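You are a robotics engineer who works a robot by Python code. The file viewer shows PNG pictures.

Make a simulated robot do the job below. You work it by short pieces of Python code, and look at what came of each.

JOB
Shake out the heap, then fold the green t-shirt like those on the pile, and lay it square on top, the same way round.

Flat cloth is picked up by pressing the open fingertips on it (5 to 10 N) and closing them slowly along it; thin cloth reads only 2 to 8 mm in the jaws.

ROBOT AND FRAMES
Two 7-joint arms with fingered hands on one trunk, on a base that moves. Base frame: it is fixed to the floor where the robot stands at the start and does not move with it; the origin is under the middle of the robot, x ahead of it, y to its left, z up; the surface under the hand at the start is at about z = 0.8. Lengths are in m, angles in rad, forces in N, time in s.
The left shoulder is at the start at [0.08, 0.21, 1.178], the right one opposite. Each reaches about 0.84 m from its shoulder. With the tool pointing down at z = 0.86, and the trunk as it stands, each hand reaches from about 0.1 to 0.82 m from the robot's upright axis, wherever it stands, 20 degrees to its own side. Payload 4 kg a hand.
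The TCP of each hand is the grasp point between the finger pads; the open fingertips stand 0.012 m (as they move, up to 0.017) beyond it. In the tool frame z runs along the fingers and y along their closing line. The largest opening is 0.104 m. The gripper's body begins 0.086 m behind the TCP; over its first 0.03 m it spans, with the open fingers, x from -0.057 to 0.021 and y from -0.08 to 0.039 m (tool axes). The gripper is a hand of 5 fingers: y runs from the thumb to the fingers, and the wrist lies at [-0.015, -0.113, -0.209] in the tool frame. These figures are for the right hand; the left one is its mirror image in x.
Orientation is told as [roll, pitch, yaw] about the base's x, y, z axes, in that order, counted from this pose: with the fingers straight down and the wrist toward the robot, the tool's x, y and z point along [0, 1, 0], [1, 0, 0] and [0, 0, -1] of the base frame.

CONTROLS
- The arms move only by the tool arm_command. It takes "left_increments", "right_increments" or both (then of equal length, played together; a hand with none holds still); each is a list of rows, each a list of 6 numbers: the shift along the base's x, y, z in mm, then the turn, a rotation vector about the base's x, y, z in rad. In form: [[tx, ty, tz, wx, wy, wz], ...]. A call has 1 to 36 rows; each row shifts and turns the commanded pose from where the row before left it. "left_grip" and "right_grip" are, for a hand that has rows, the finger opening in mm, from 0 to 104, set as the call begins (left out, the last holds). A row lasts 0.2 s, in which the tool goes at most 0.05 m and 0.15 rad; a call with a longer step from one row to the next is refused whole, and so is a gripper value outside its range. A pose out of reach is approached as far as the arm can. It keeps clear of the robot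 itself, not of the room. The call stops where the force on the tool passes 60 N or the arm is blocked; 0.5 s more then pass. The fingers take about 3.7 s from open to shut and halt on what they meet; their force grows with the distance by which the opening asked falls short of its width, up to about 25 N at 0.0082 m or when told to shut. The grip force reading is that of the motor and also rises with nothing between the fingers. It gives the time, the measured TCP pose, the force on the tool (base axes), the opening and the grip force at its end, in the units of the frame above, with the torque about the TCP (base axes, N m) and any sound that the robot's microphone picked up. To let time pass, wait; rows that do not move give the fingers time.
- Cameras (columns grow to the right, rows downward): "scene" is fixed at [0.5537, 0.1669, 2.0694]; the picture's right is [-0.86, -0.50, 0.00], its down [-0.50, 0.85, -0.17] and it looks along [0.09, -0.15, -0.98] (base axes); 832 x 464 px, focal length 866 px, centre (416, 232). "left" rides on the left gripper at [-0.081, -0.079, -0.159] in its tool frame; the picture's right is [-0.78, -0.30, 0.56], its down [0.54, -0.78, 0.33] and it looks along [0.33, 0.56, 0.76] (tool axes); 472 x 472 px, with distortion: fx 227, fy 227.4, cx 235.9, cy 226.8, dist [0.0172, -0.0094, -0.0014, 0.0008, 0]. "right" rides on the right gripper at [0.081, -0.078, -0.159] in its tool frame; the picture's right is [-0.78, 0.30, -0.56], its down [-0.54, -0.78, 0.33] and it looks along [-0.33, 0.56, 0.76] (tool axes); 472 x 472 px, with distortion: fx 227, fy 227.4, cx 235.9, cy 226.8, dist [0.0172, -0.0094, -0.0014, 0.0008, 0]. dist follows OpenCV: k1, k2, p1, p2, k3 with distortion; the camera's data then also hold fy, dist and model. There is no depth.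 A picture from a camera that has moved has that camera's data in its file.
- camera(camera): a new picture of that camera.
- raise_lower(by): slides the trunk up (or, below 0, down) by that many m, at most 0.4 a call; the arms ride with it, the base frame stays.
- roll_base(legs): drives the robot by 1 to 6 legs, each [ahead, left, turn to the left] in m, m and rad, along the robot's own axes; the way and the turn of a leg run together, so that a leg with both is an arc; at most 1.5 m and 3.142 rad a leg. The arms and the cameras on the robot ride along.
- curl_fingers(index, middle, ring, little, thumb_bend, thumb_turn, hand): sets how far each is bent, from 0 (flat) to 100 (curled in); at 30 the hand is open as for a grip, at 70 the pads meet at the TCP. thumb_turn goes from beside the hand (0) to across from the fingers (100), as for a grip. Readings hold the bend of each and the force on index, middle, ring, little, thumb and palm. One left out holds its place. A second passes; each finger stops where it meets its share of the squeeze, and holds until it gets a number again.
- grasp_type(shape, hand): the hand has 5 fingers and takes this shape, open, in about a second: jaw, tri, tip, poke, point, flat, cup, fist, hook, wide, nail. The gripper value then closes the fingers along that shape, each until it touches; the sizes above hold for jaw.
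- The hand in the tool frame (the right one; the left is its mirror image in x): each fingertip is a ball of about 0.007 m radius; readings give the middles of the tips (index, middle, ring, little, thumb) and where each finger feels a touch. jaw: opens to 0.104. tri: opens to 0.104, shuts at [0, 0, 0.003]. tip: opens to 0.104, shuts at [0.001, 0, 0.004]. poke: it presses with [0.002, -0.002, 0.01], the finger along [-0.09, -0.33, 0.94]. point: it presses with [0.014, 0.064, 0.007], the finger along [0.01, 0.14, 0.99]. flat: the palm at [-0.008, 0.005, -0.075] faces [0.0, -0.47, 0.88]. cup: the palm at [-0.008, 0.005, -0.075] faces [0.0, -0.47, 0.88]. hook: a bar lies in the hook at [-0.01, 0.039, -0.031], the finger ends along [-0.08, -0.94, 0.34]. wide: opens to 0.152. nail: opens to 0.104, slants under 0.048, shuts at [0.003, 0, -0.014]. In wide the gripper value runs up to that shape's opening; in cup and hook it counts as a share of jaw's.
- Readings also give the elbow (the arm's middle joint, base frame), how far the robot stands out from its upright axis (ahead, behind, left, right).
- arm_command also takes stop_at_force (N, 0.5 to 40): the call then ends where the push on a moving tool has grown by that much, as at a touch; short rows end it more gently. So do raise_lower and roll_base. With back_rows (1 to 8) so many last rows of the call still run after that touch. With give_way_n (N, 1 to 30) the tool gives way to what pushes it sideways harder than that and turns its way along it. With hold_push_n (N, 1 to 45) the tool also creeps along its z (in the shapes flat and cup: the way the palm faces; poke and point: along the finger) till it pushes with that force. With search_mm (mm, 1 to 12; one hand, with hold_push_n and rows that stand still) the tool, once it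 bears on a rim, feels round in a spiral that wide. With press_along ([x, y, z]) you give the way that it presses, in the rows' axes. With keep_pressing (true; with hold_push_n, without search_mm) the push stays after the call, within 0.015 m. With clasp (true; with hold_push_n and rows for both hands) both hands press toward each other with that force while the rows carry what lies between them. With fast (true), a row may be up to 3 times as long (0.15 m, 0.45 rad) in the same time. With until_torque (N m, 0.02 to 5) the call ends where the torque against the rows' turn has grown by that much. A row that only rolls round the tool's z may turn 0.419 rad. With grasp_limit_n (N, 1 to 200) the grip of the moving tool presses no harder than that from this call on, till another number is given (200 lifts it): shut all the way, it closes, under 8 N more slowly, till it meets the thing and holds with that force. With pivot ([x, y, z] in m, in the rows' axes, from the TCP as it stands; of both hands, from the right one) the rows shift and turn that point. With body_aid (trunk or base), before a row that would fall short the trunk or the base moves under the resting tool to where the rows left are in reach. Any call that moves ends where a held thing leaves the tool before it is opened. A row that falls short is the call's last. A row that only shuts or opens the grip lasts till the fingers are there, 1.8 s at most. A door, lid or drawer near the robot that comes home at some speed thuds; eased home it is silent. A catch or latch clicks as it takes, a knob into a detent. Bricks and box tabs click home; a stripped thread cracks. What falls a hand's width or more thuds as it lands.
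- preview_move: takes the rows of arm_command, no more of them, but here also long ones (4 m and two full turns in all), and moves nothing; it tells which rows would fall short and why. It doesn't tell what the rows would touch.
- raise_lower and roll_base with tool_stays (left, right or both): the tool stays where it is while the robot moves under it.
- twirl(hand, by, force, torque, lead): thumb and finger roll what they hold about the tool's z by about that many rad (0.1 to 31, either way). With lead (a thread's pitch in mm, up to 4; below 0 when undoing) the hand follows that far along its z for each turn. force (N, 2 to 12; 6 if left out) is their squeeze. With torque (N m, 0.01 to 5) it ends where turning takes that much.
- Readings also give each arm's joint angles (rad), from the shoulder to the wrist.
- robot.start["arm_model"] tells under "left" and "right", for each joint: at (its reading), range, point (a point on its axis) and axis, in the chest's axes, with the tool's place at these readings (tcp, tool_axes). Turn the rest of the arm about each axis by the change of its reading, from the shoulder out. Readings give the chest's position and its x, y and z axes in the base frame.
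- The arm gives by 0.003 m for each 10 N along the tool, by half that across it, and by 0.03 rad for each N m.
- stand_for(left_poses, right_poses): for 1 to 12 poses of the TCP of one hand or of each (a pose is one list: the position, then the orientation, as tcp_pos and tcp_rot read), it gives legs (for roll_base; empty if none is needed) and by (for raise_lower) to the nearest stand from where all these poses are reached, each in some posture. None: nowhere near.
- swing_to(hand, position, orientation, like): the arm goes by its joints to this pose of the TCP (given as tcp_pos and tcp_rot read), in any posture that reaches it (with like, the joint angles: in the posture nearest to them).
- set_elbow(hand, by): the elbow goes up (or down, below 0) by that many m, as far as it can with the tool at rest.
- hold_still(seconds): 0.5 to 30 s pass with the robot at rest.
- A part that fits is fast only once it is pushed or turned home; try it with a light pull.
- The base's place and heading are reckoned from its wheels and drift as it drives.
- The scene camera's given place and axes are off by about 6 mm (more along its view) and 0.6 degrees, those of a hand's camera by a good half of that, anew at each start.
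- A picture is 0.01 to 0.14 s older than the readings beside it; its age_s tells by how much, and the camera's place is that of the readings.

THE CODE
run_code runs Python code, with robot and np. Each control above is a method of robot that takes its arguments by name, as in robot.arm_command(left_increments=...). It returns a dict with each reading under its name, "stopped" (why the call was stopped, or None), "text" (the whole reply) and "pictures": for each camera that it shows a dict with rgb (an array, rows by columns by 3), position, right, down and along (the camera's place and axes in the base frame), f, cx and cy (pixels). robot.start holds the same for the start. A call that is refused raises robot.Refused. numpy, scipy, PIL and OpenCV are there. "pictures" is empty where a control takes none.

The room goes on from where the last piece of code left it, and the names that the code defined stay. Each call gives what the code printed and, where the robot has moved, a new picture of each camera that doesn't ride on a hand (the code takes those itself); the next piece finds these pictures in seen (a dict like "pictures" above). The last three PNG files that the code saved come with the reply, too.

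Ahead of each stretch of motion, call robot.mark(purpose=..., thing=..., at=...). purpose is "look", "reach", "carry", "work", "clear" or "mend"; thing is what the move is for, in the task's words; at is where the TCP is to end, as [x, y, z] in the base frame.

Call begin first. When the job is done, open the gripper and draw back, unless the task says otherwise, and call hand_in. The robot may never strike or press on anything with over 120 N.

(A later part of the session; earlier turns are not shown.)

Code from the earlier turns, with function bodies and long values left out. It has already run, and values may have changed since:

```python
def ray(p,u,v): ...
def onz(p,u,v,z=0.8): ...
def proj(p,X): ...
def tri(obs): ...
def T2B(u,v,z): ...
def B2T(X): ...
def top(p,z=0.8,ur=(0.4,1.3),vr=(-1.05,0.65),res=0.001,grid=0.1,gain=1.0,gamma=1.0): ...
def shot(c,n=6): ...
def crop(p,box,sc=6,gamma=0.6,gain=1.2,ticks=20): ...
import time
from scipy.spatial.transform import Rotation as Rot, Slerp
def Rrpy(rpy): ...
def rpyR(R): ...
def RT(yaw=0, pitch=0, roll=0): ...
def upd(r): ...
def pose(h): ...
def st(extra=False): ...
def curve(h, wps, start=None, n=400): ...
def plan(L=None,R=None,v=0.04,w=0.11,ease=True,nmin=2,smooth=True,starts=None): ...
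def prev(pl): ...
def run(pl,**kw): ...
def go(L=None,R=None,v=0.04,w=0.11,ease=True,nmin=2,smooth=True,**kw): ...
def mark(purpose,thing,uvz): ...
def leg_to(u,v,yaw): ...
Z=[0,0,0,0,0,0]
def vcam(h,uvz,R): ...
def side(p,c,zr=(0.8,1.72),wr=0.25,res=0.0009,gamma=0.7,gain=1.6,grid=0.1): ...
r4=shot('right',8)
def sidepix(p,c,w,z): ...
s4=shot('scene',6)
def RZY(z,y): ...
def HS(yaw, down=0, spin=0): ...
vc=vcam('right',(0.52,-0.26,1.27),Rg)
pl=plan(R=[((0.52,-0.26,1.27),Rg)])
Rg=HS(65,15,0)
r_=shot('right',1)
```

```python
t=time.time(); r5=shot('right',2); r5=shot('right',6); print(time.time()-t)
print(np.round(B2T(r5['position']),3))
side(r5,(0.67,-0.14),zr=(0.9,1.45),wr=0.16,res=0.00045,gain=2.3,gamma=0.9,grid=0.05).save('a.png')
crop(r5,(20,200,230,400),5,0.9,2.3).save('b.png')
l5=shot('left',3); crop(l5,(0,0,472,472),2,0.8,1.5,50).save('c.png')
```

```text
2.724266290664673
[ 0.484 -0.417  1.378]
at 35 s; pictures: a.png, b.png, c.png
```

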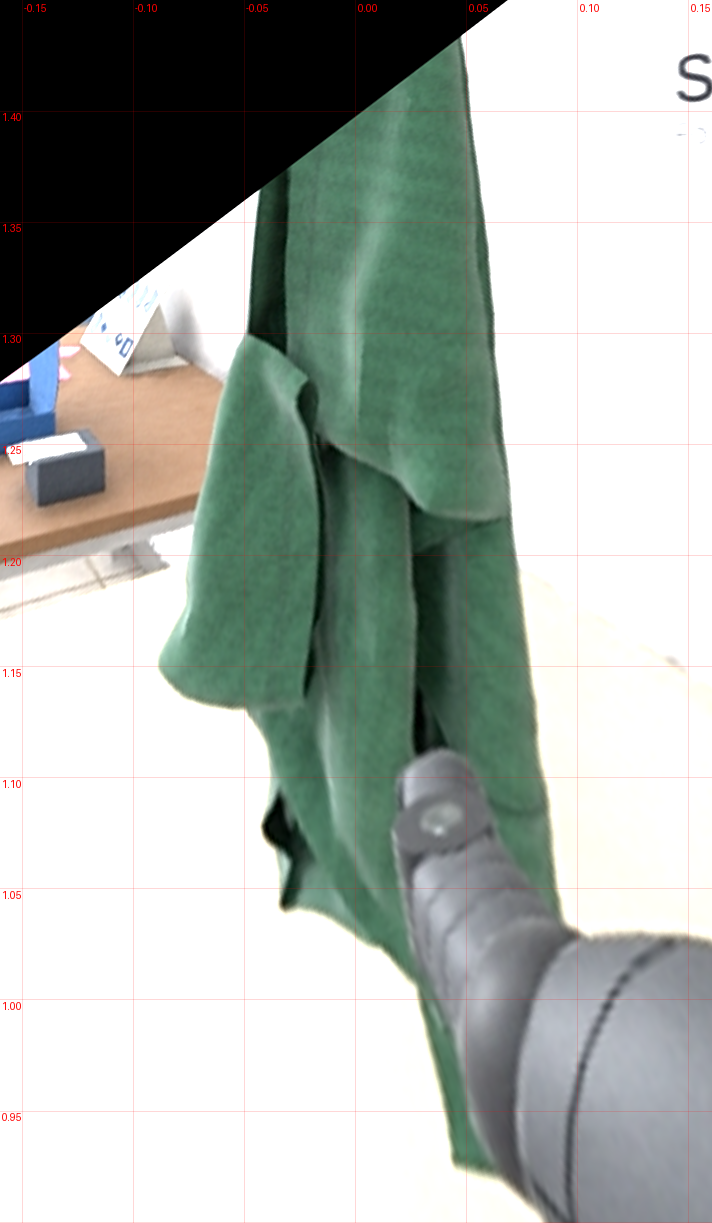

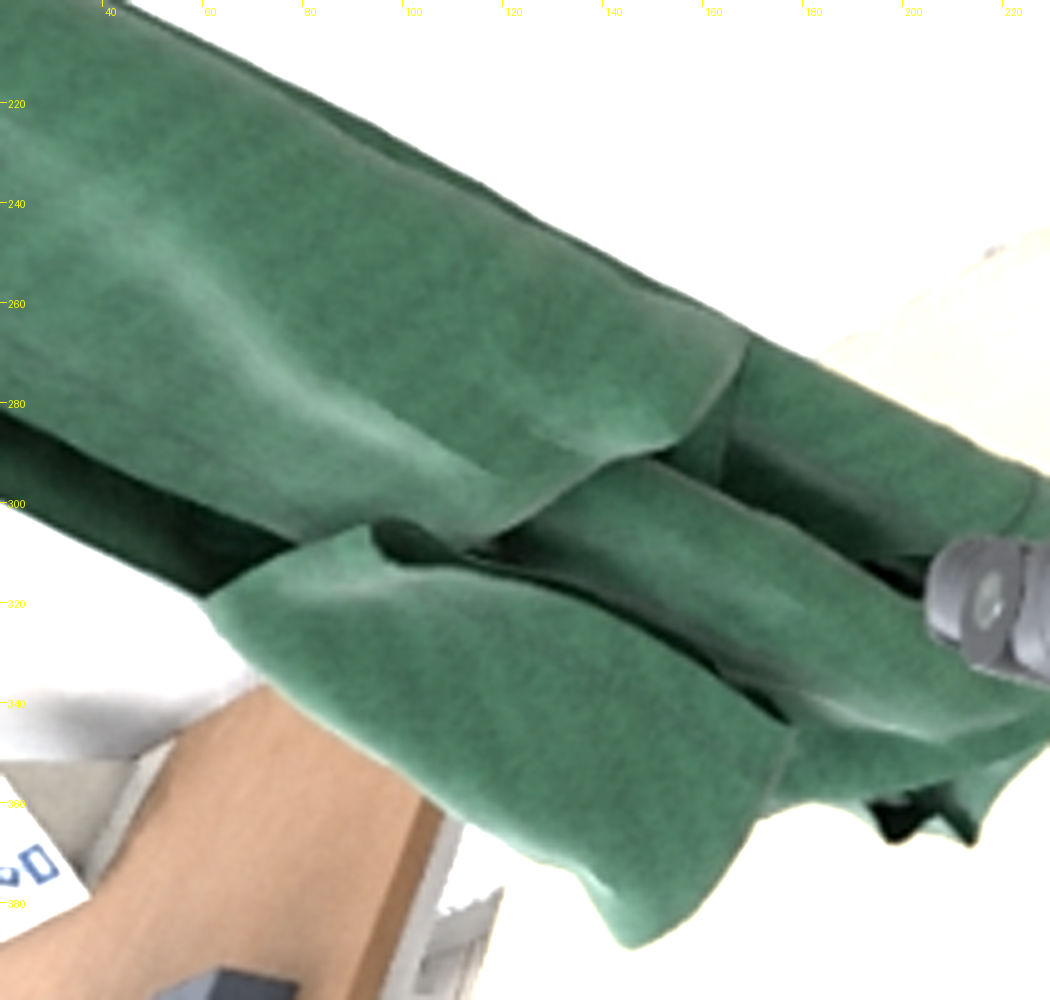

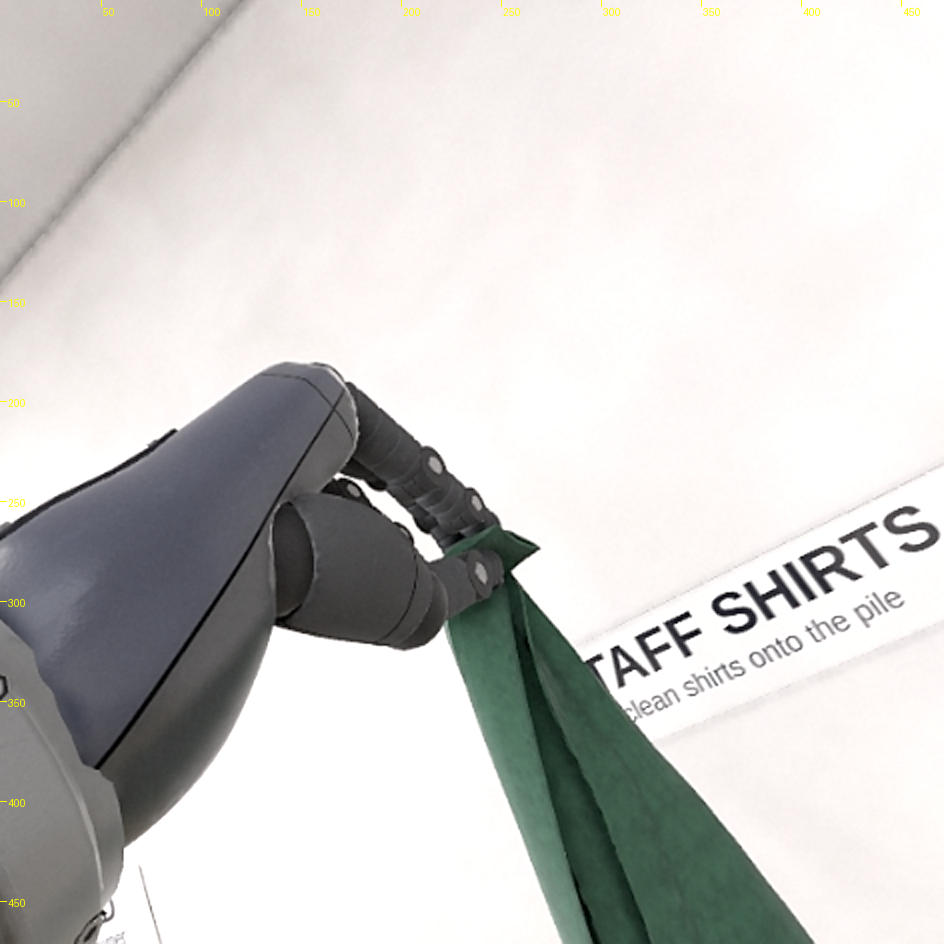

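```python
def rotcam(p,ang,c=(0.68,-0.12)):
    Rz=Rot.from_euler('z',np.radians(ang)).as_matrix(); C=T2B(c[0],c[1],0); q=dict(p)
    q['position']=C+Rz@(np.array(p['position'])-C)
    for k in('right','down','along'): q[k]=Rz@np.array(p[k])
    return q
s4r,r4r=rotcam(s4,44.5),rotcam(r4,44.5)
for nm,a,b in[('bulge',(150,289),(373,295)),('cuff low',(178,346),(351,358)),('cuff top',(94,304),(333,350)),('edge',(140,292),(355,310)),('edge2',(112,309),(346,345))]:
    X,e=tri([(r5,*a),(s4r,*b)]); print(nm,np.round(B2T(X),3),e)
for yaw,dn in[(90,-45),(90,-35),(80,-45),(100,-40)]:
    Rg=HS(yaw,dn); z=B2T(Rg[:,2]); g=np.array([0.657,-0.166,1.258])
    r=robot.preview_move(**plan(R=[(g-0.07*z,Rg),(g,Rg)])); print(yaw,dn,r['text'].split('fingertips')[0])
```

```text
bulge [ 0.666 -0.192  1.247] [array([ 1.2, -2.2]), array([0.2, 3. ])]
cuff low [ 0.644 -0.136  1.142] [array([-0. ,  0.1]), array([-0. , -0.1])]
cuff top [ 0.65  -0.133  1.281] [array([-0. ,  0.1]), array([-0. , -0.1])]
edge [ 0.668 -0.171  1.248] [array([ 0.2, -0.4]), array([0. , 0.6])]
edge2 [ 0.647 -0.144  1.262] [array([ 0.1, -0. ]), array([0. , 0.1])]
90 -45 every row is in reach
right 
90 -35 every row is in reach
right 
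80 -45 every row is in reach
right 
100 -40 every row is in reach
right
at 35 s; pictures: scene
```

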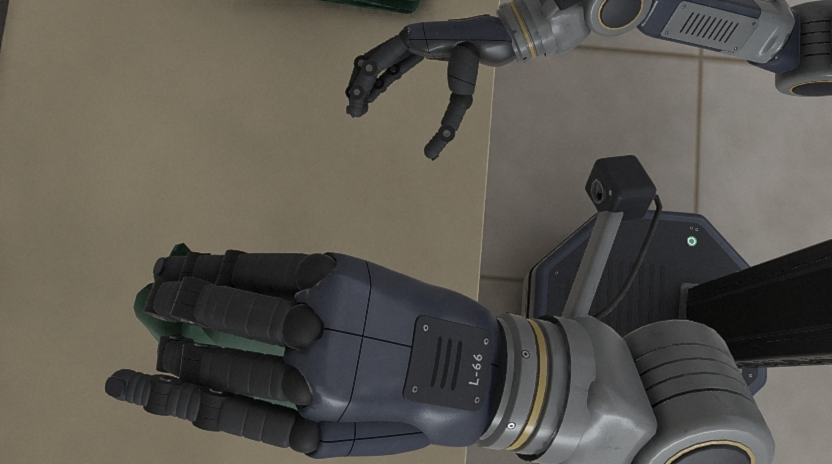

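```python
Rg=HS(97,-45); zg=B2T(Rg[:,2]); g=np.array([0.662,-0.160,1.268])
pl=plan(R=[(g-0.085*zg,Rg)]); prev(pl)
run(pl,right_grip=42); st(True)
r6=shot('right',5); crop(r6,(0,0,472,472),2,0.7,1.4,50).save('a.png'); crop(r6,(100,180,340,420),5,0.8,2.2).save('b.png')
```

```text
PREVIEW every row is in reach
right fingertips at the last pose, as now bent (base frame): [[0.734, 0.107, 1.215], [0.728, 0.118, 1.203], [0.725, 0.126, 1.189], [0.725, 0.127, 1.169], [0.661, 0.065, 1.21]]
rows 13 wall 30.1 | 
t 38.2 stopped None base [ 0.08 -0.25] -0.4 chest z 1.4591
  left UVZ [ 0.6792 -0.1194  1.6806] yaw,pitch,roll [-5.4 70.1  0.4] F [ 0.3 -0.7 -2.2] gap 0.0 gf 24.7 [0.0, 0.0, 0.0, 0.0, 0.1, 0.1] elb [0.41 0.12 1.43]
    q [0.525, 1.508, -0.721, 1.81, 0.204, -1.134, 0.771] tips [[-0.0072, 0.0041, 0.0039], [0.0078, 0.0033, 0.0049], [0.0256, -0.0016, -0.0017], [0.043, 0.0399, -0.0114], [-0.0016, -0.0113, 0.0022]]
  right UVZ [ 0.669  -0.2192  1.2073] yaw,pitch,roll [  7.1  -0.3 134.9] F [3.5 3.1 1. ] gap 0.0416 gf 0.2 [0.0, 0.0, 0.0, 0.1, 0.1, 0.0] elb [ 0.32 -0.44  1.21]
    q [-0.159, 0.642, -0.295, 0.326, 2.85, -1.337, -0.529] tips [[0.0059, 0.0275, 0.0048], [-0.011, 0.0277, 0.0043], [-0.0274, 0.0289, 0.0001], [-0.0429, 0.0312, -0.0115], [-0.0001, -0.0293, 0.0027]]
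at 39 s; pictures: scene, a.png, b.png
```

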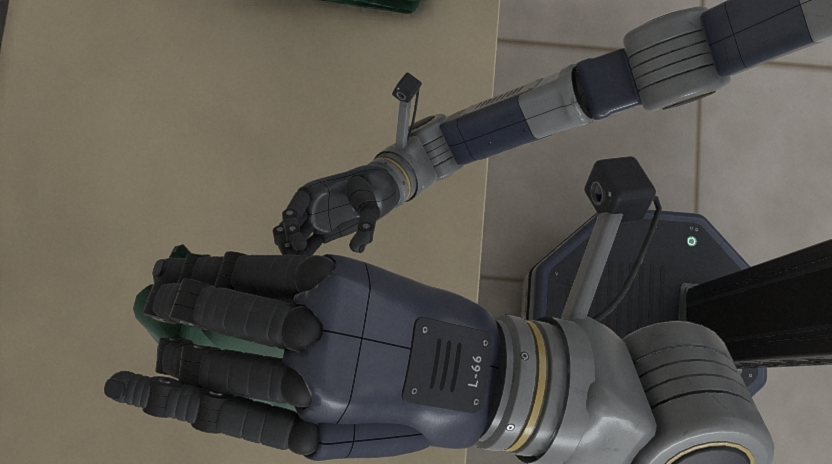

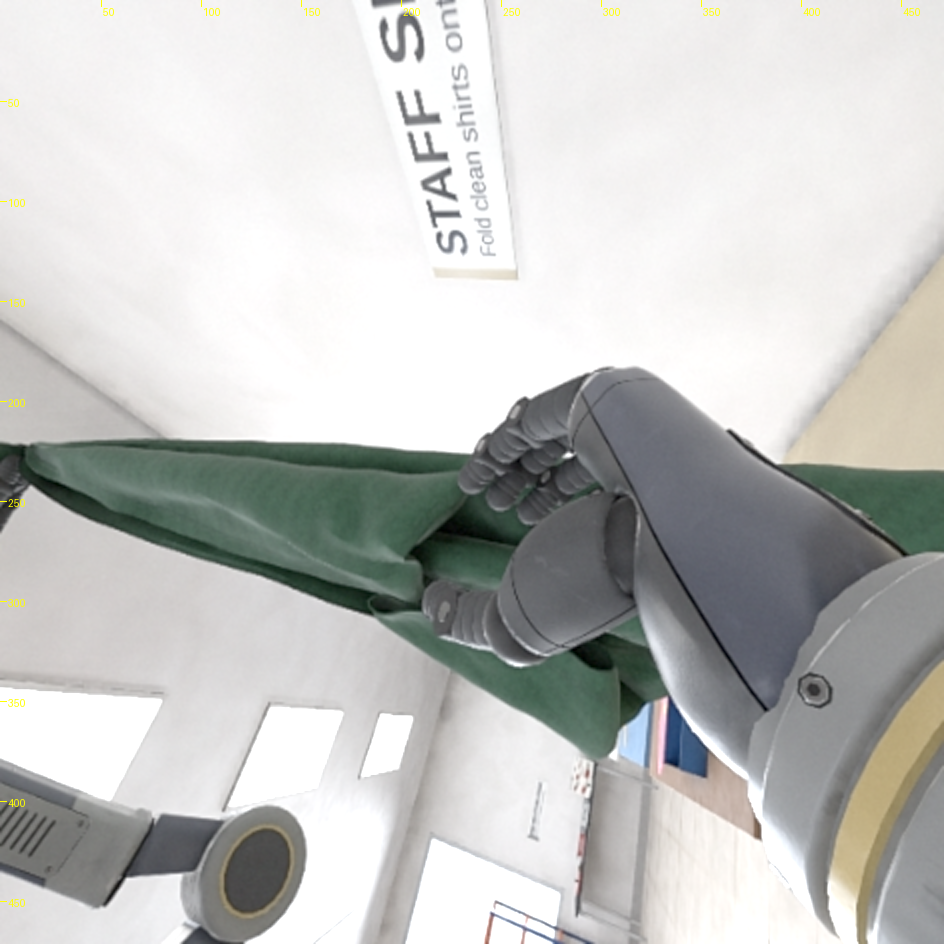

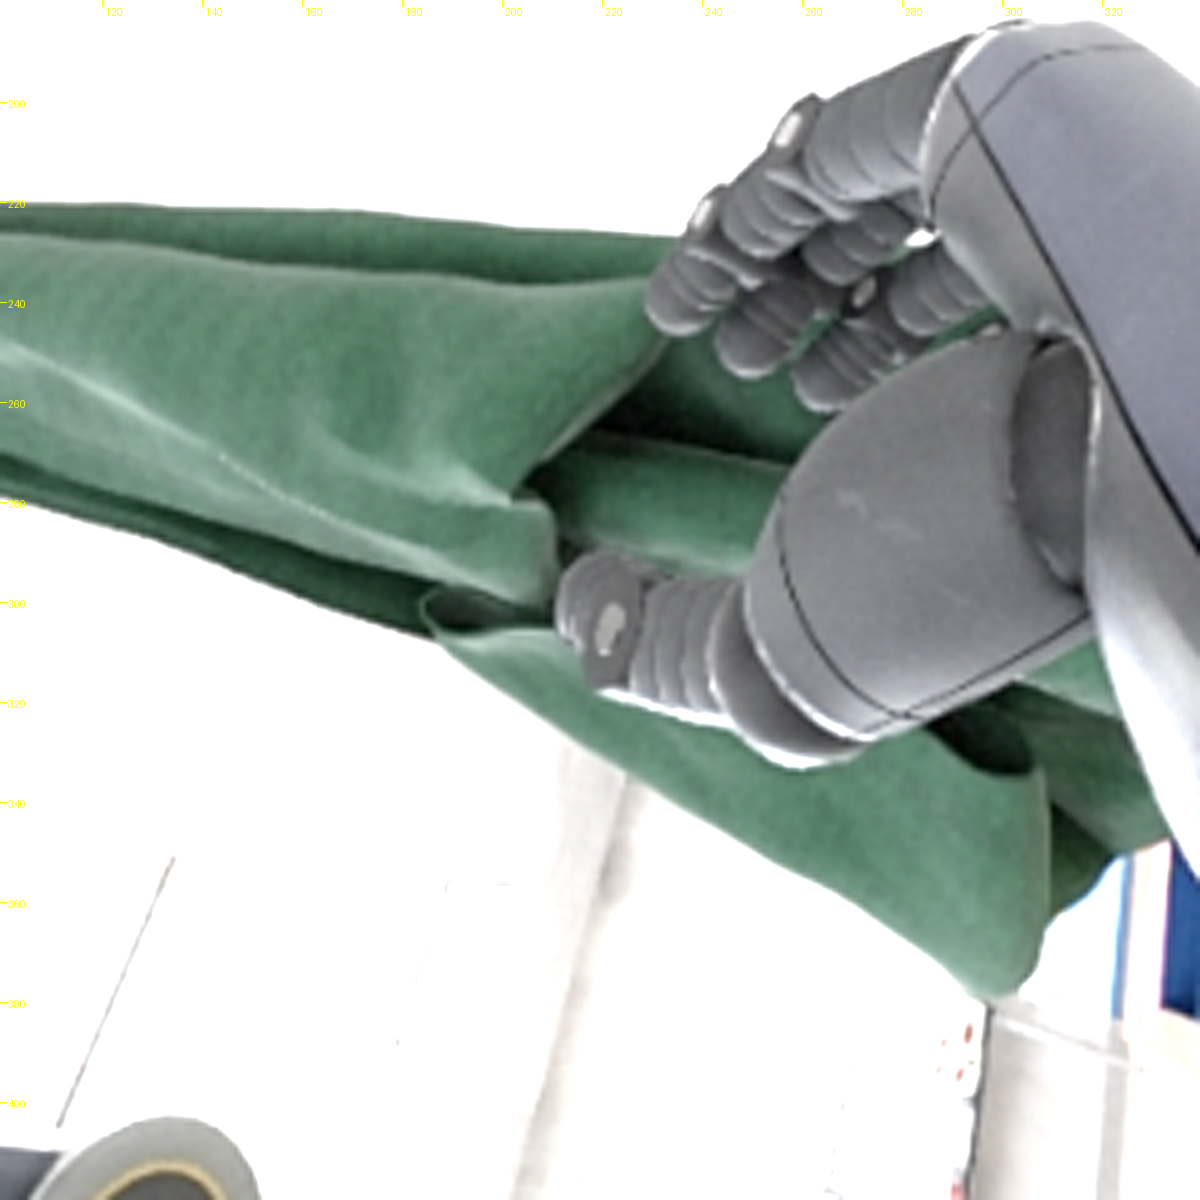

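```python
for nm,a,b in[('cuff top',(94,304),(184,302)),('ridge',(150,289),(203,276)),('edge',(140,292),(208,281)),('edge2',(112,309),(209,298)),('far',(168,268),(235,240)),('cuff low',(178,346),(306,334))]:
    X,e=tri([(r5,*a),(r6,*b)]); print(nm,np.round(B2T(X),3),e)
# dense edge: intersect the two views' edge curves
E5=np.array([(168,268),(162,279),(155,287),(148,290),(140,292),(130,298),(120,305),(112,309)],float)
E6=np.array([(236,240),(230,251),(220,261),(210,271),(204,275),(203,278),(208,281),(210,287),(210,294),(208,299)],float)
def dens(E,n=30): return np.vstack([np.linspace(a,b,n,endpoint=False) for a,b in zip(E[:-1],E[1:])])
D6=dens(E6,8)
for a in E5:
    res=[(np.abs(np.array(e)).sum(),X,b) for b in D6 for X,e in [tri([(r5,*a),(r6,*b)])]]
    er=np.array([x[0] for x in res]); idx=[i for i in range(len(er)) if er[i]<1.5 and er[i]<=er[max(i-3,0):i+4].min()]
    print(a,[(np.round(B2T(res[i][1]),3).tolist(),np.round(res[i][2]).tolist()) for i in idx])
```

```text
cuff top [ 0.646 -0.135  1.281] [array([-0.2,  2.3]), array([-0.5, -2.2])]
ridge [ 0.666 -0.187  1.245] [array([-0. ,  0.2]), array([-0.1, -0.2])]
edge [ 0.668 -0.168  1.246] [array([-0.1,  1.2]), array([-0.3, -1.3])]
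edge2 [ 0.658 -0.126  1.254] [array([-0. ,  0.6]), array([-0.1, -0.6])]
far [ 0.714 -0.185  1.225] [array([-0.2,  1.1]), array([-0.4, -1.4])]
cuff low [ 0.646 -0.132  1.139] [array([0. , 0.3]), array([-0.2, -0.4])]
[168. 268.] []
[162. 279.] [([0.692, -0.184, 1.23], [225.0, 256.0])]
[155. 287.] [([0.672, -0.188, 1.239], [210.0, 271.0])]
[148. 290.] [([0.666, -0.184, 1.245], [203.0, 277.0])]
[140. 292.] [([0.667, -0.171, 1.248], [205.0, 279.0])]
[130. 298.] [([0.667, -0.152, 1.249], [209.0, 285.0])]
[120. 305.] [([0.662, -0.136, 1.251], [210.0, 292.0])]
[112. 309.] [([0.659, -0.126, 1.255], [209.0, 296.0])]
at 39 s; pictures: none, as the robot has not moved
```

```python
for yaw,dn in[(97,-55),(92,-55),(92,-50),(97,-45)]:
    Rg=HS(yaw,dn)
    r=robot.preview_move(**plan(R=[((0.665,-0.175,1.213),Rg),((0.664,-0.161,1.24),Rg),((0.664,-0.159,1.266),Rg)],v=0.02)); print(yaw,dn,r['text'].split('fingertips')[0])
```

```text
97 -55 right hand would fall short: row 3 (row 3: joint 4, 5 at its end (1 is at the shoulder); short by 0.01 m and 0.052 rad; another posture of the arm reaches the last pose; with body_aid the robot looks for a place from which the rows are in reach)
right 
92 -55 right hand would fall short: row 3 (row 3: joint 4, 5 at its end (1 is at the shoulder); short by 0.006 m and 0.035 rad; another posture of the arm reaches the last pose; with body_aid the robot looks for a place from which the rows are in reach)
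right 
92 -50 every row is in reach
right 
97 -45 every row is in reach
right
at 39 s; pictures: scene
```

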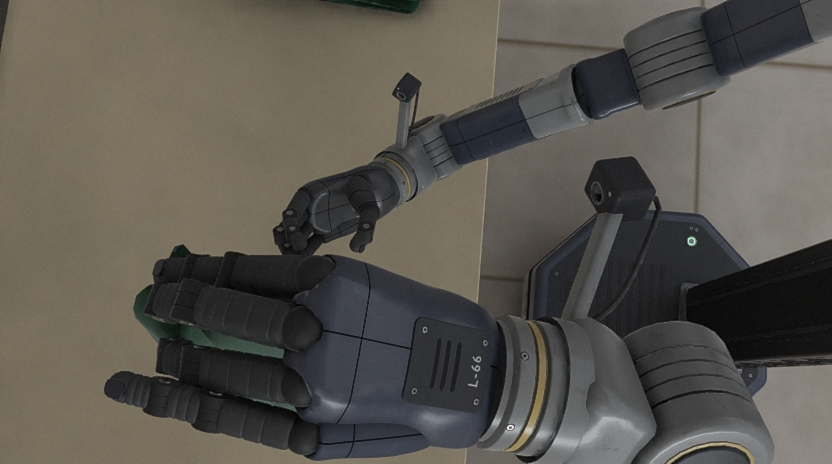

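```python
Rg=HS(92,-50)
go(R=[((0.665,-0.175,1.213),Rg),((0.664,-0.161,1.24),Rg),((0.664,-0.159,1.266),Rg)],v=0.02); st()
r7=shot('right',1); crop(r7,(100,180,340,420),5,0.8,2.2).save('b.png')
```

```text
rows 7 wall 28.8 | 
t 41.0 stopped None base [ 0.08 -0.25] -0.4 chest z 1.4586
  left UVZ [ 0.6797 -0.1187  1.6804] yaw,pitch,roll [-5.3 70.1  0.3] F [ 0.  -0.7 -1.7] gap 0.0 gf 24.9 [0.1, 0.1, 0.0, 0.0, 0.0, 0.1] elb [0.41 0.12 1.42]
  right UVZ [ 0.6636 -0.1592  1.2668] yaw,pitch,roll [  2.1  -0.  139.8] F [1.6 3.  0.4] gap 0.0416 gf 0.1 [0.0, 0.0, 0.0, 0.0, 0.0, 0.1] elb [ 0.28 -0.39  1.2 ]
at 41 s; pictures: scene, b.png
```

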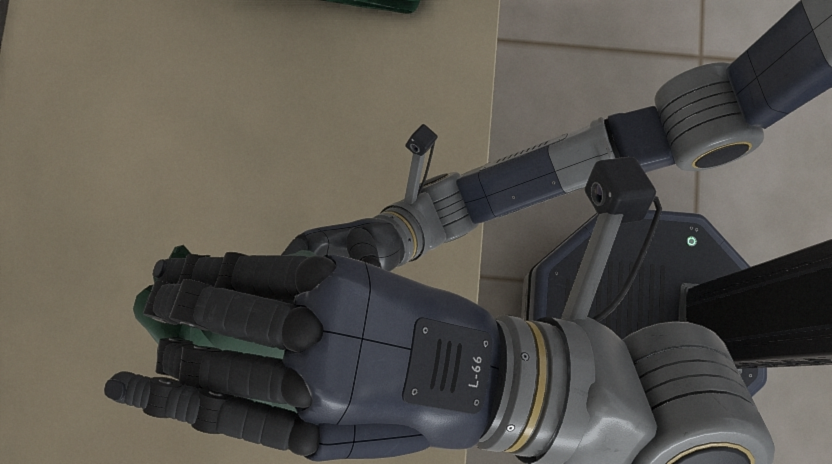

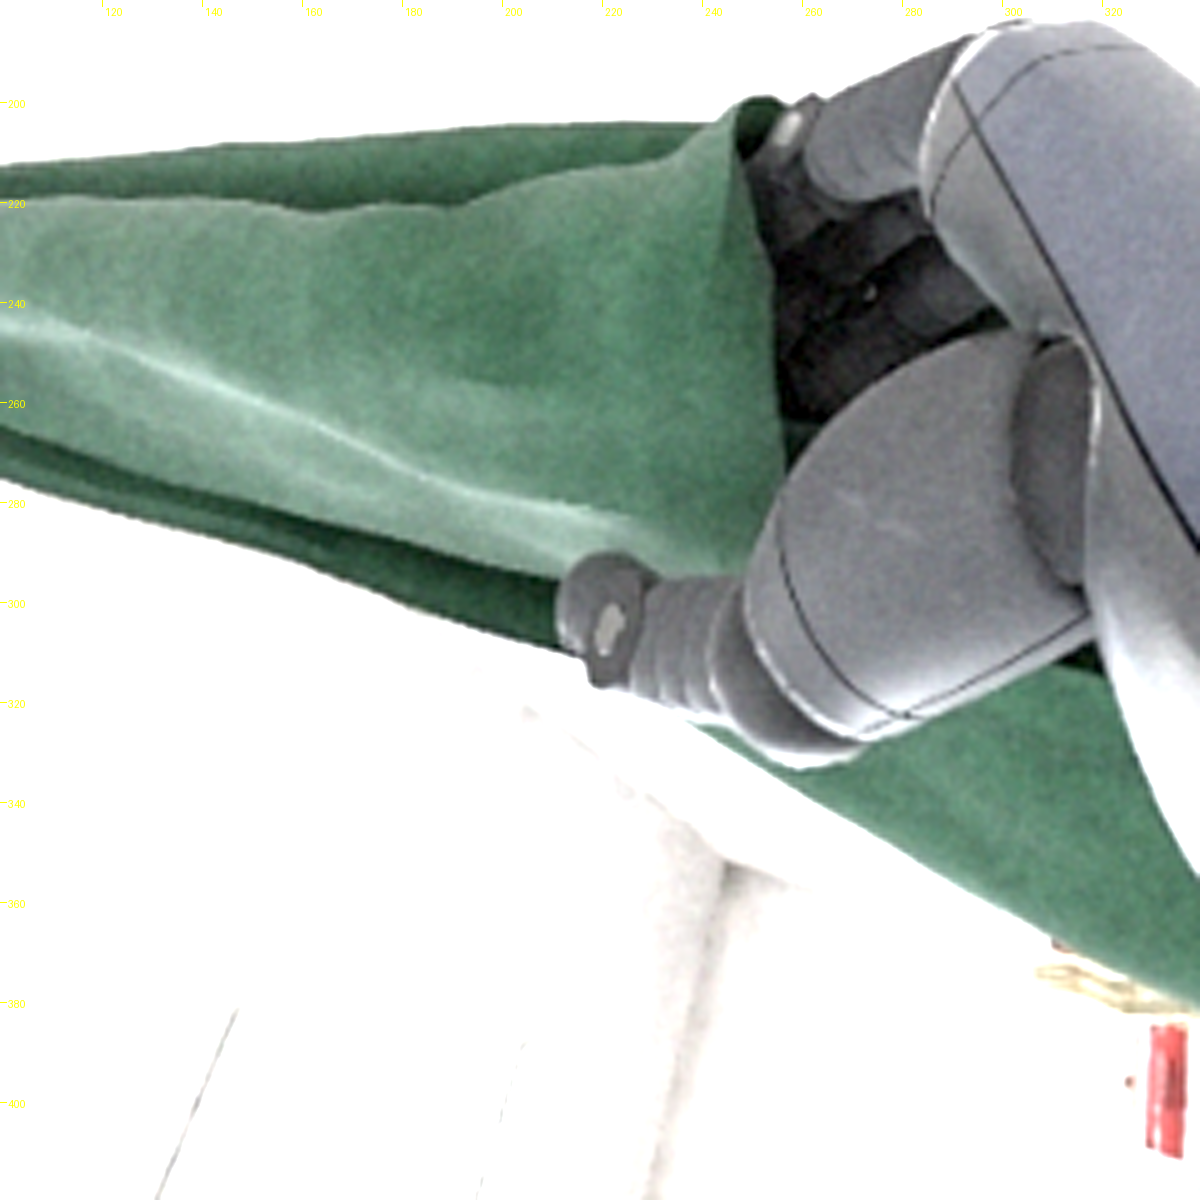

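```python
rows=[[0,0,3,0,0,0]]*2+[Z]*7
run({'right_increments':rows},right_grip=0); st(True)
r8=shot('right',1); crop(r8,(100,180,340,420),5,0.8,2.2).save('b.png')
```

```text
rows 9 wall 32.1 | 
t 43.9 stopped None base [ 0.08 -0.25] -0.4 chest z 1.4584
  left UVZ [ 0.6799 -0.1187  1.6803] yaw,pitch,roll [-5.3 70.1  0.3] F [ 0.1 -0.6 -1.7] gap 0.0 gf 24.6 [0.0, 0.0, 0.1, 0.1, 0.1, 0.0] elb [0.41 0.12 1.42]
    q [0.524, 1.51, -0.719, 1.806, 0.206, -1.134, 0.771] tips [[-0.0072, 0.0041, 0.0039], [0.0078, 0.0033, 0.0049], [0.0256, -0.0016, -0.0017], [0.043, 0.0399, -0.0114], [-0.0016, -0.0113, 0.0022]]
  right UVZ [ 0.6632 -0.1588  1.2729] yaw,pitch,roll [  2.1  -0.  139.8] F [3.3 2.2 2.8] gap 0.0 gf 25.2 [0.0, 0.1, 0.1, 0.1, 0.0, 0.1] elb [ 0.28 -0.38  1.19]
    q [-0.553, 0.565, 0.316, 0.653, 2.609, -1.096, -0.532] tips [[0.0058, 0.0032, 0.004], [-0.0111, 0.0028, 0.0042], [-0.0268, 0.0, 0.001], [-0.0428, 0.0022, -0.0127], [-0.0014, -0.0082, 0.0041]]
at 44 s; pictures: scene, b.png
```

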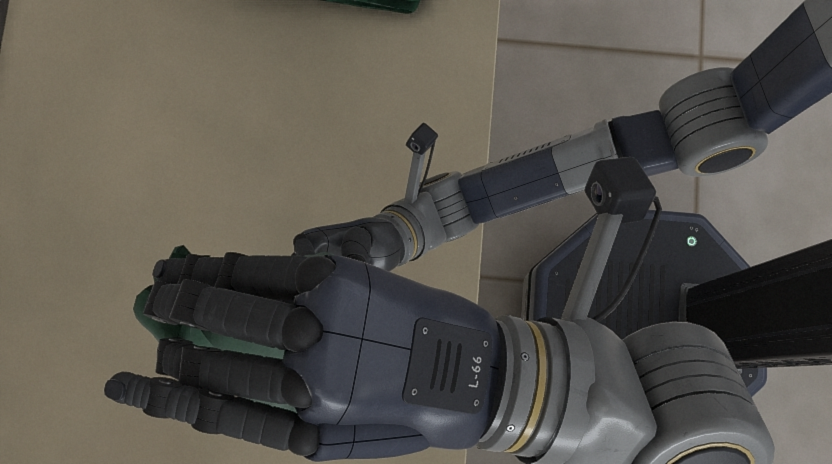

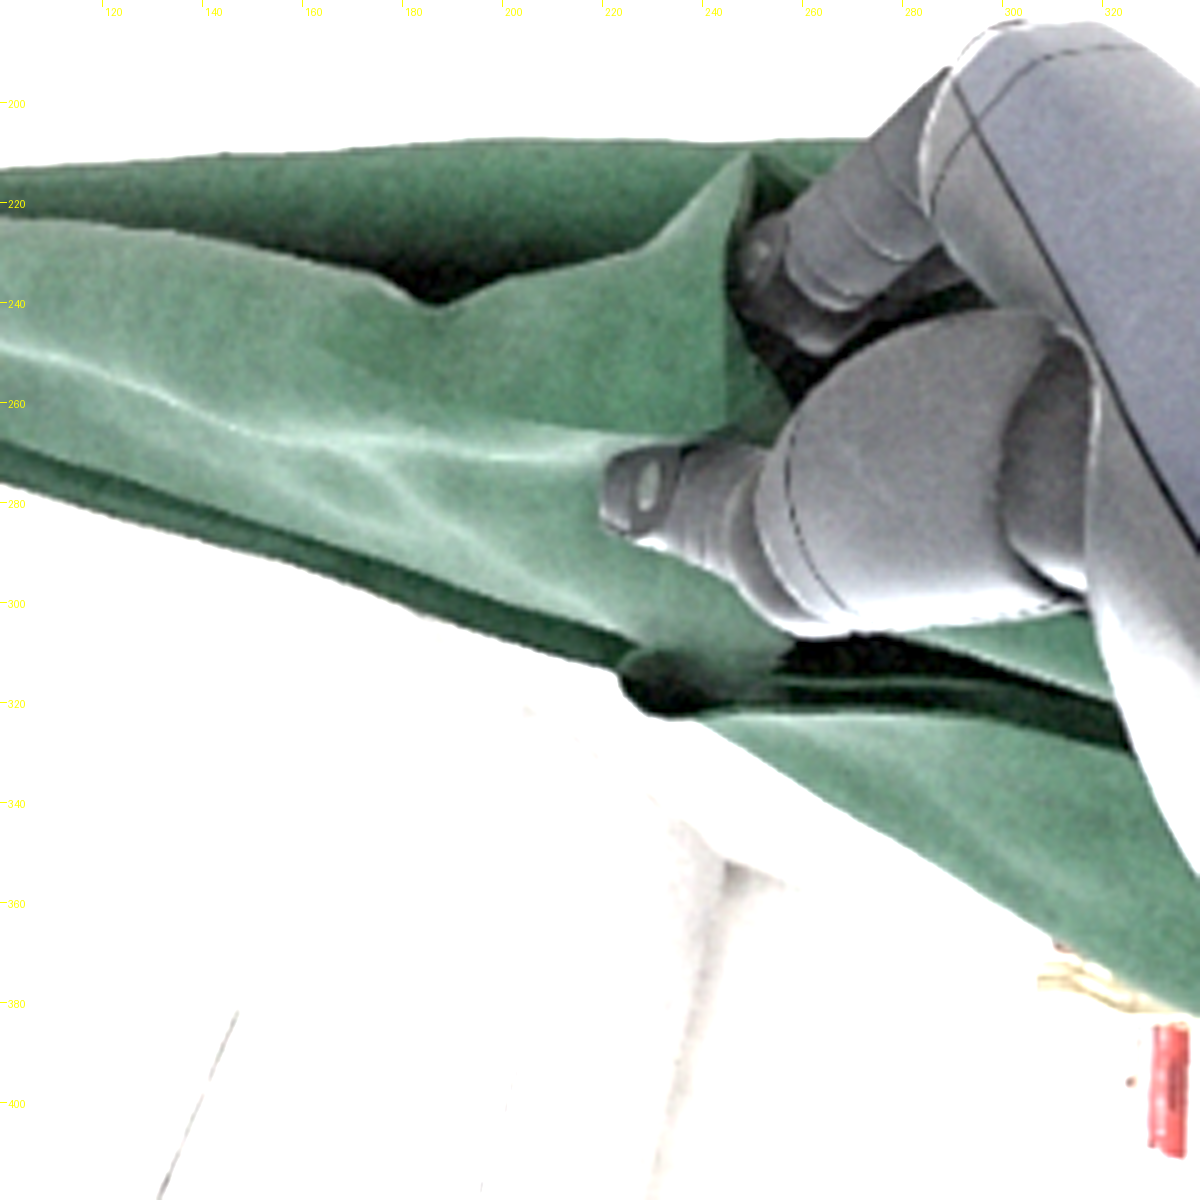

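```python
Lw=[((0.68,-0.105,1.665),RT(-8,68)),((0.68,-0.08,1.635),RT(-12,65)),((0.68,-0.05,1.595),RT(-16,62)),((0.68,-0.03,1.56),RT(-20,60))]
Rw=[((0.665,-0.27,1.305),HS(88,-30)),((0.67,-0.36,1.365),HS(85,-5)),((0.675,-0.415,1.455),HS(80,15)),((0.68,-0.42,1.535),HS(75,30))]
print([round(float(np.linalg.norm(np.subtract(a[0],b[0]))),3) for a,b in zip(Lw,Rw)])
pl=plan(L=Lw,R=Rw,v=0.035); r=prev(pl)
if 'every row' in r['text']:
    mark('work','the green t-shirt (spread it between the hands)',(0.68,-0.42,1.535))
    run(pl); st()
    l,r_=shot('left',1),shot('right',1)
    crop(l,(0,0,472,472),2,0.7,1.4,50).save('a.png'); crop(r_,(0,0,472,472),2,0.7,1.4,50).save('b.png')
```

```text
[0.396, 0.389, 0.391, 0.391]
PREVIEW every row is in reach
left fingertips at the last pose, as now bent (base frame): [[0.635, 0.255, 1.562], [0.634, 0.27, 1.56], [0.624, 0.287, 1.559], [0.635, 0.305, 1.601], [0.626, 0.26, 1.549]]
right fingertips at the last pose, as now bent (base frame): [[0.795, -0.084, 1.538], [0.798, -0.089, 1.526], [0.797, -0.103, 1.511], [0.801, -0.122, 1.503], [0.785, -0.089, 1.533]]
rows 15 wall 84.8 | 
t 50.2 stopped None base [ 0.08 -0.25] -0.4 chest z 1.4582
  left UVZ [ 0.6798 -0.0315  1.5602] yaw,pitch,roll [-19.8  60.3   0.1] F [ 0.9 -0.6 -0.4] gap 0.0 gf 24.7 [0.1, 0.1, 0.0, 0.1, 0.0, 0.0] elb [0.31 0.19 1.34]
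  right UVZ [ 0.6805 -0.4213  1.5345] yaw,pitch,roll [-14.8   0.1  60.3] F [ 2.   1.  -0.2] gap 0.0 gf 24.5 [0.1, 0.0, 0.0, 0.0, 0.0, 0.1] elb [ 0.42 -0.57  1.34]
at 51 s; pictures: scene, a.png, b.png
```

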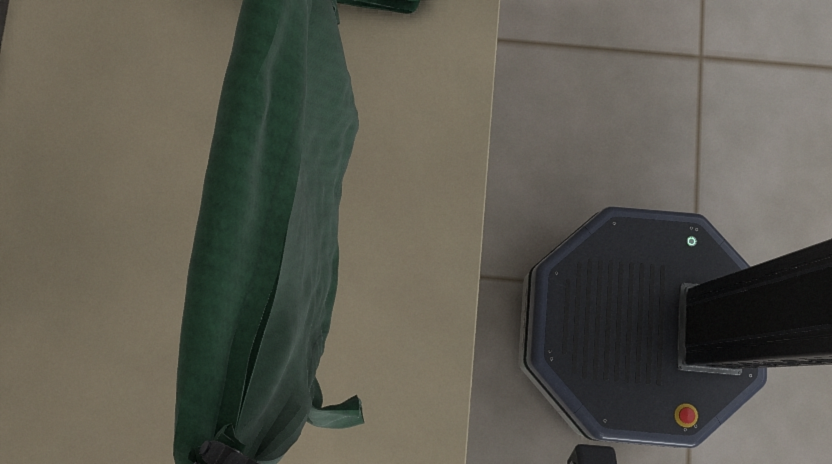

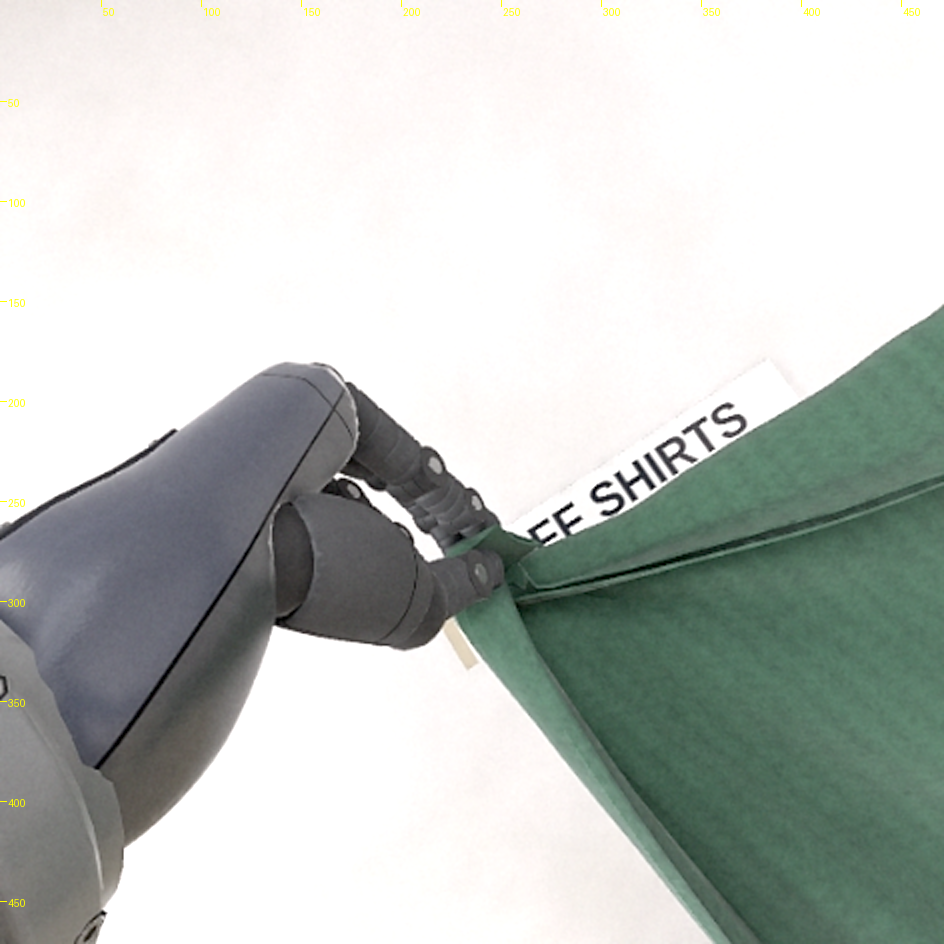

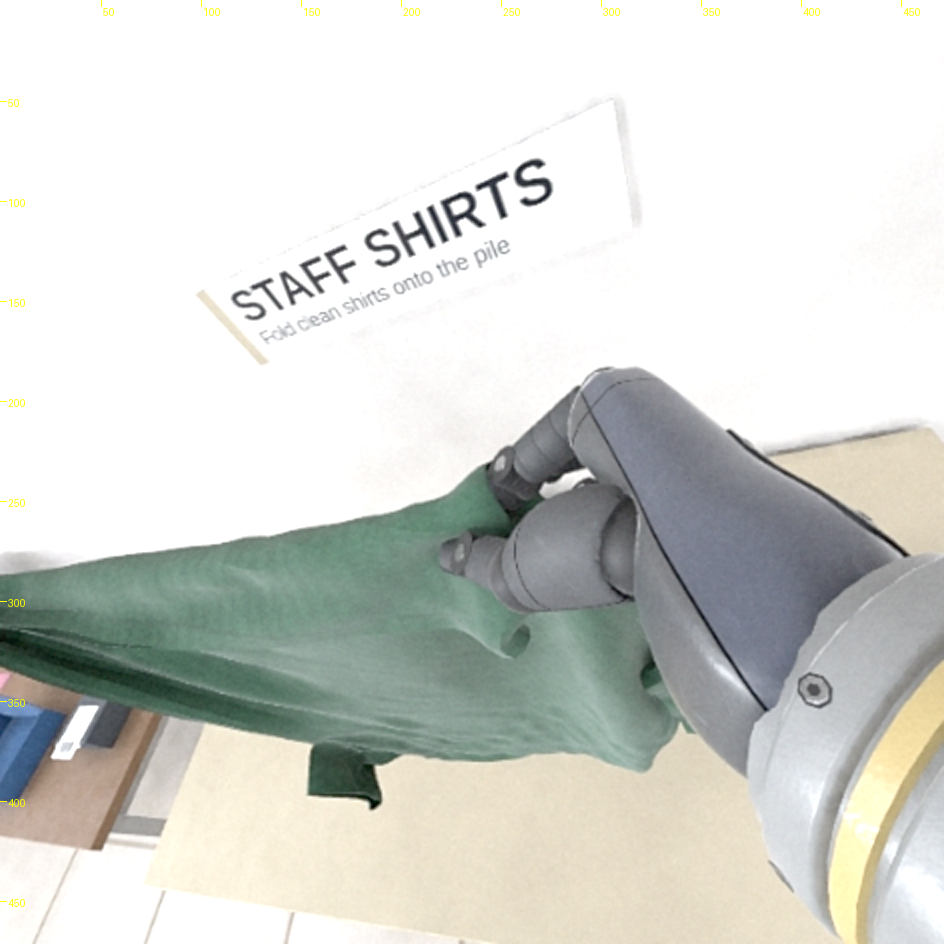

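```python
def row(du=0,dv=0,dz=0,w=(0,0,0)): return [*(T2B(du,dv,dz)*1000).tolist(),*T2B(*w).tolist()]
sh=[row(0.04,0,0.05),Z,row(-0.08,0,-0.09),Z,row(0.08,0,0.09),Z,row(-0.08,0,-0.09),Z,row(0.08,0,0.09),Z,row(-0.08,0,-0.07),Z,Z]
mark('work','the green t-shirt (shake it out)',(0.64,-0.42,1.515))
run({'left_increments':sh,'right_increments':sh},fast=True); st()
l,r_=shot('left',1),shot('right',1)
crop(l,(0,0,472,472),2,0.7,1.4,50).save('a.png'); crop(r_,(0,0,472,472),2,0.7,1.4,50).save('b.png')
```

```text
rows 13 wall 79.0 | 
t 55.0 stopped None base [ 0.08 -0.25] -0.4 chest z 1.4583
  left UVZ [ 0.6407 -0.0316  1.5399] yaw,pitch,roll [-19.9  60.    0. ] F [-0.6  0.8 -1.5] gap 0.0 gf 25.2 [0.1, 0.0, 0.1, 0.1, 0.0, 0.1] elb [0.28 0.2  1.32]
  right UVZ [ 0.6405 -0.4203  1.5145] yaw,pitch,roll [-14.8  -0.   60.2] F [3.  2.9 0.2] gap 0.0 gf 24.9 [0.0, 0.0, 0.0, 0.0, 0.0, 0.0] elb [ 0.4  -0.58  1.32]
at 55 s; pictures: scene, a.png, b.png
```

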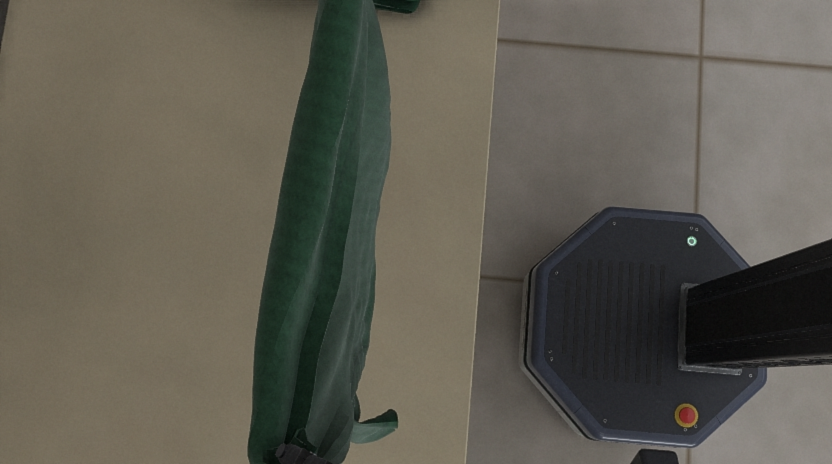

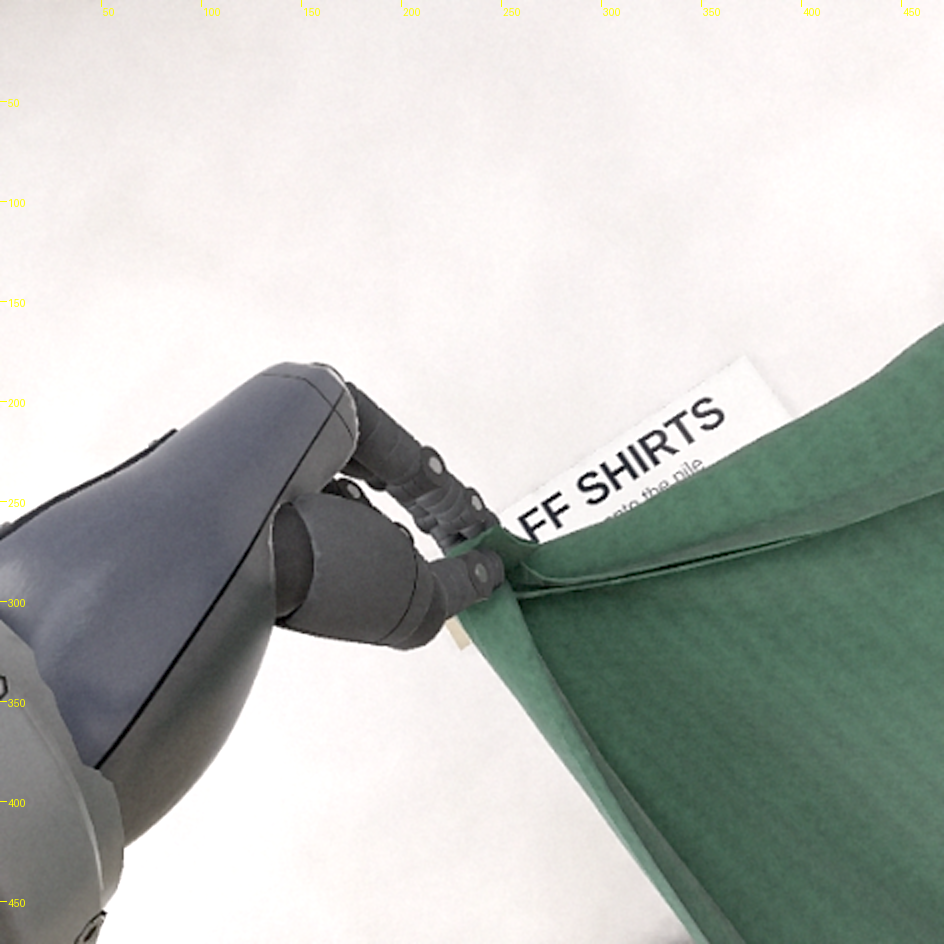

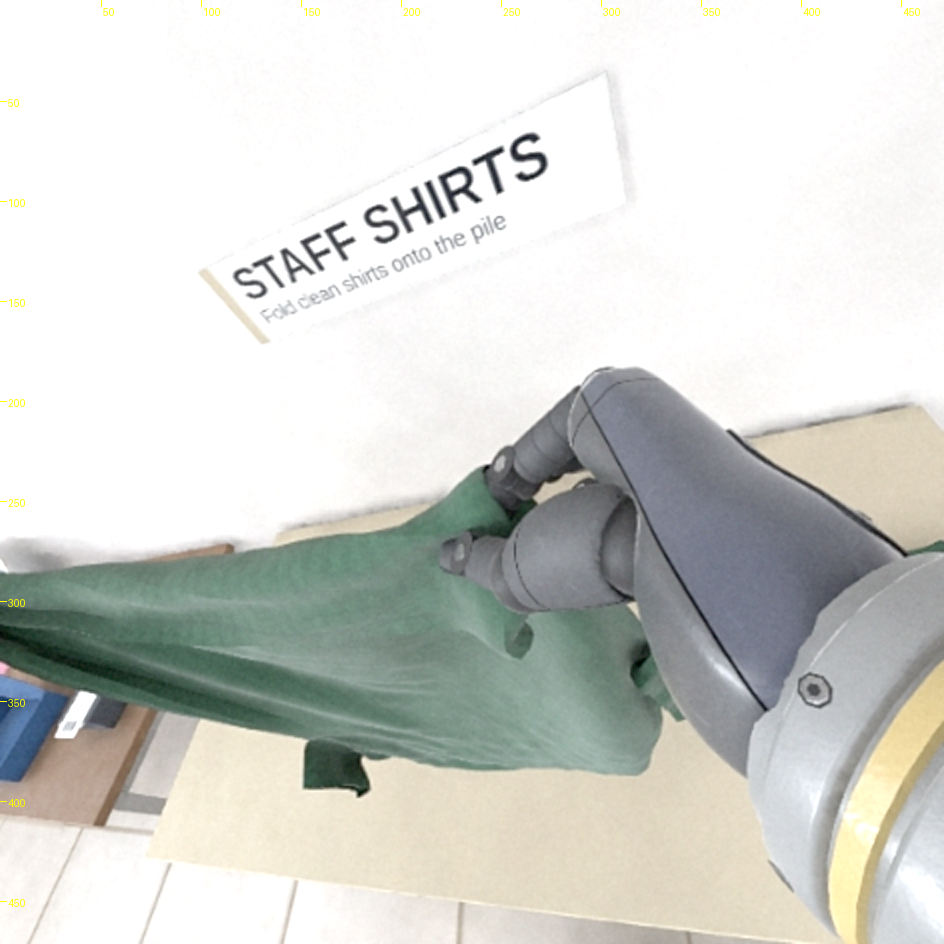

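```python
Lw=[((0.535,-0.03,1.47),RT(-35,50)),((0.535,-0.03,1.41),RT(-35,48)),((0.65,-0.03,1.29),RT(-30,45)),((0.82,-0.03,1.14),RT(-20,45))]
Rw=[((0.535,-0.42,1.445),HS(75,35)),((0.535,-0.42,1.385),HS(75,37)),((0.645,-0.42,1.268),HS(72,40)),((0.81,-0.42,1.122),HS(65,42))]
pl=plan(L=Lw,R=Rw,v=0.035); r=prev(pl)
def P6(uvz,R): return [*T2B(*uvz).tolist(),*rpyR(R).tolist()]
r=robot.stand_for(left_poses=[P6((0.82,-0.03,1.14),RT(-20,45)),P6((1.15,-0.03,0.83),RT(-20,25))],right_poses=[P6((0.81,-0.42,1.122),HS(65,42)),P6((1.12,-0.42,0.84),HS(65,55))])
print({k:v for k,v in r.items() if k in('legs','by','text')})
```

```text
PREVIEW every row is in reach
left fingertips at the last pose, as now bent (base frame): [[0.761, 0.315, 1.14], [0.759, 0.33, 1.139], [0.749, 0.347, 1.14], [0.77, 0.366, 1.177], [0.749, 0.32, 1.13]]
right fingertips at the last pose, as now bent (base frame): [[0.914, -0.028, 1.124], [0.916, -0.035, 1.114], [0.912, -0.052, 1.101], [0.913, -0.073, 1.098], [0.904, -0.032, 1.12]]
{'text': 'legs: [[0.375, 0.0, 0.0]]\nby: -0.4', 'legs': [[0.375, 0.0, 0.0]], 'by': -0.4}
at 58 s; pictures: scene
```

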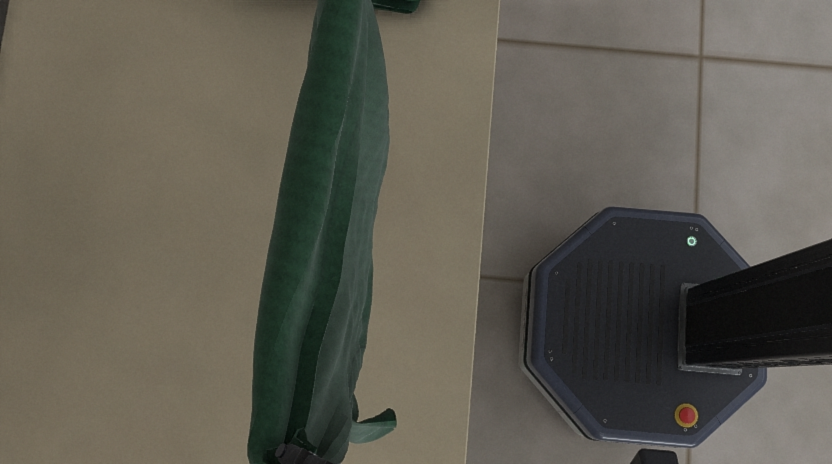

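```python
mark('carry','the green t-shirt (lay it flat, print down)',(1.14,-0.03,0.83))
run(pl); st()
l,r_=shot('left',1),shot('right',1)
crop(l,(0,0,472,472),2,0.7,1.4,50).save('a.png'); crop(r_,(0,0,472,472),2,0.7,1.4,50).save('b.png')
```

```text
rows 19 wall 116.4 | 
t 62.7 stopped None base [ 0.08 -0.25] -0.4 chest z 1.458
  left UVZ [ 0.818  -0.03    1.1396] yaw,pitch,roll [-20.2  44.9   0. ] F [ 0.1  0.  -0.8] gap 0.0 gf 24.8 [0.0, 0.0, 0.0, 0.0, 0.0, 0.0] elb [0.31 0.07 1.22]
  right UVZ [ 0.808  -0.4204  1.1228] yaw,pitch,roll [-25.    0.1  47.8] F [2.8 0.8 0.3] gap 0.0 gf 25.3 [0.0, 0.1, 0.0, 0.1, 0.1, 0.1] elb [ 0.33 -0.54  1.23]
at 63 s; pictures: scene, a.png, b.png
```

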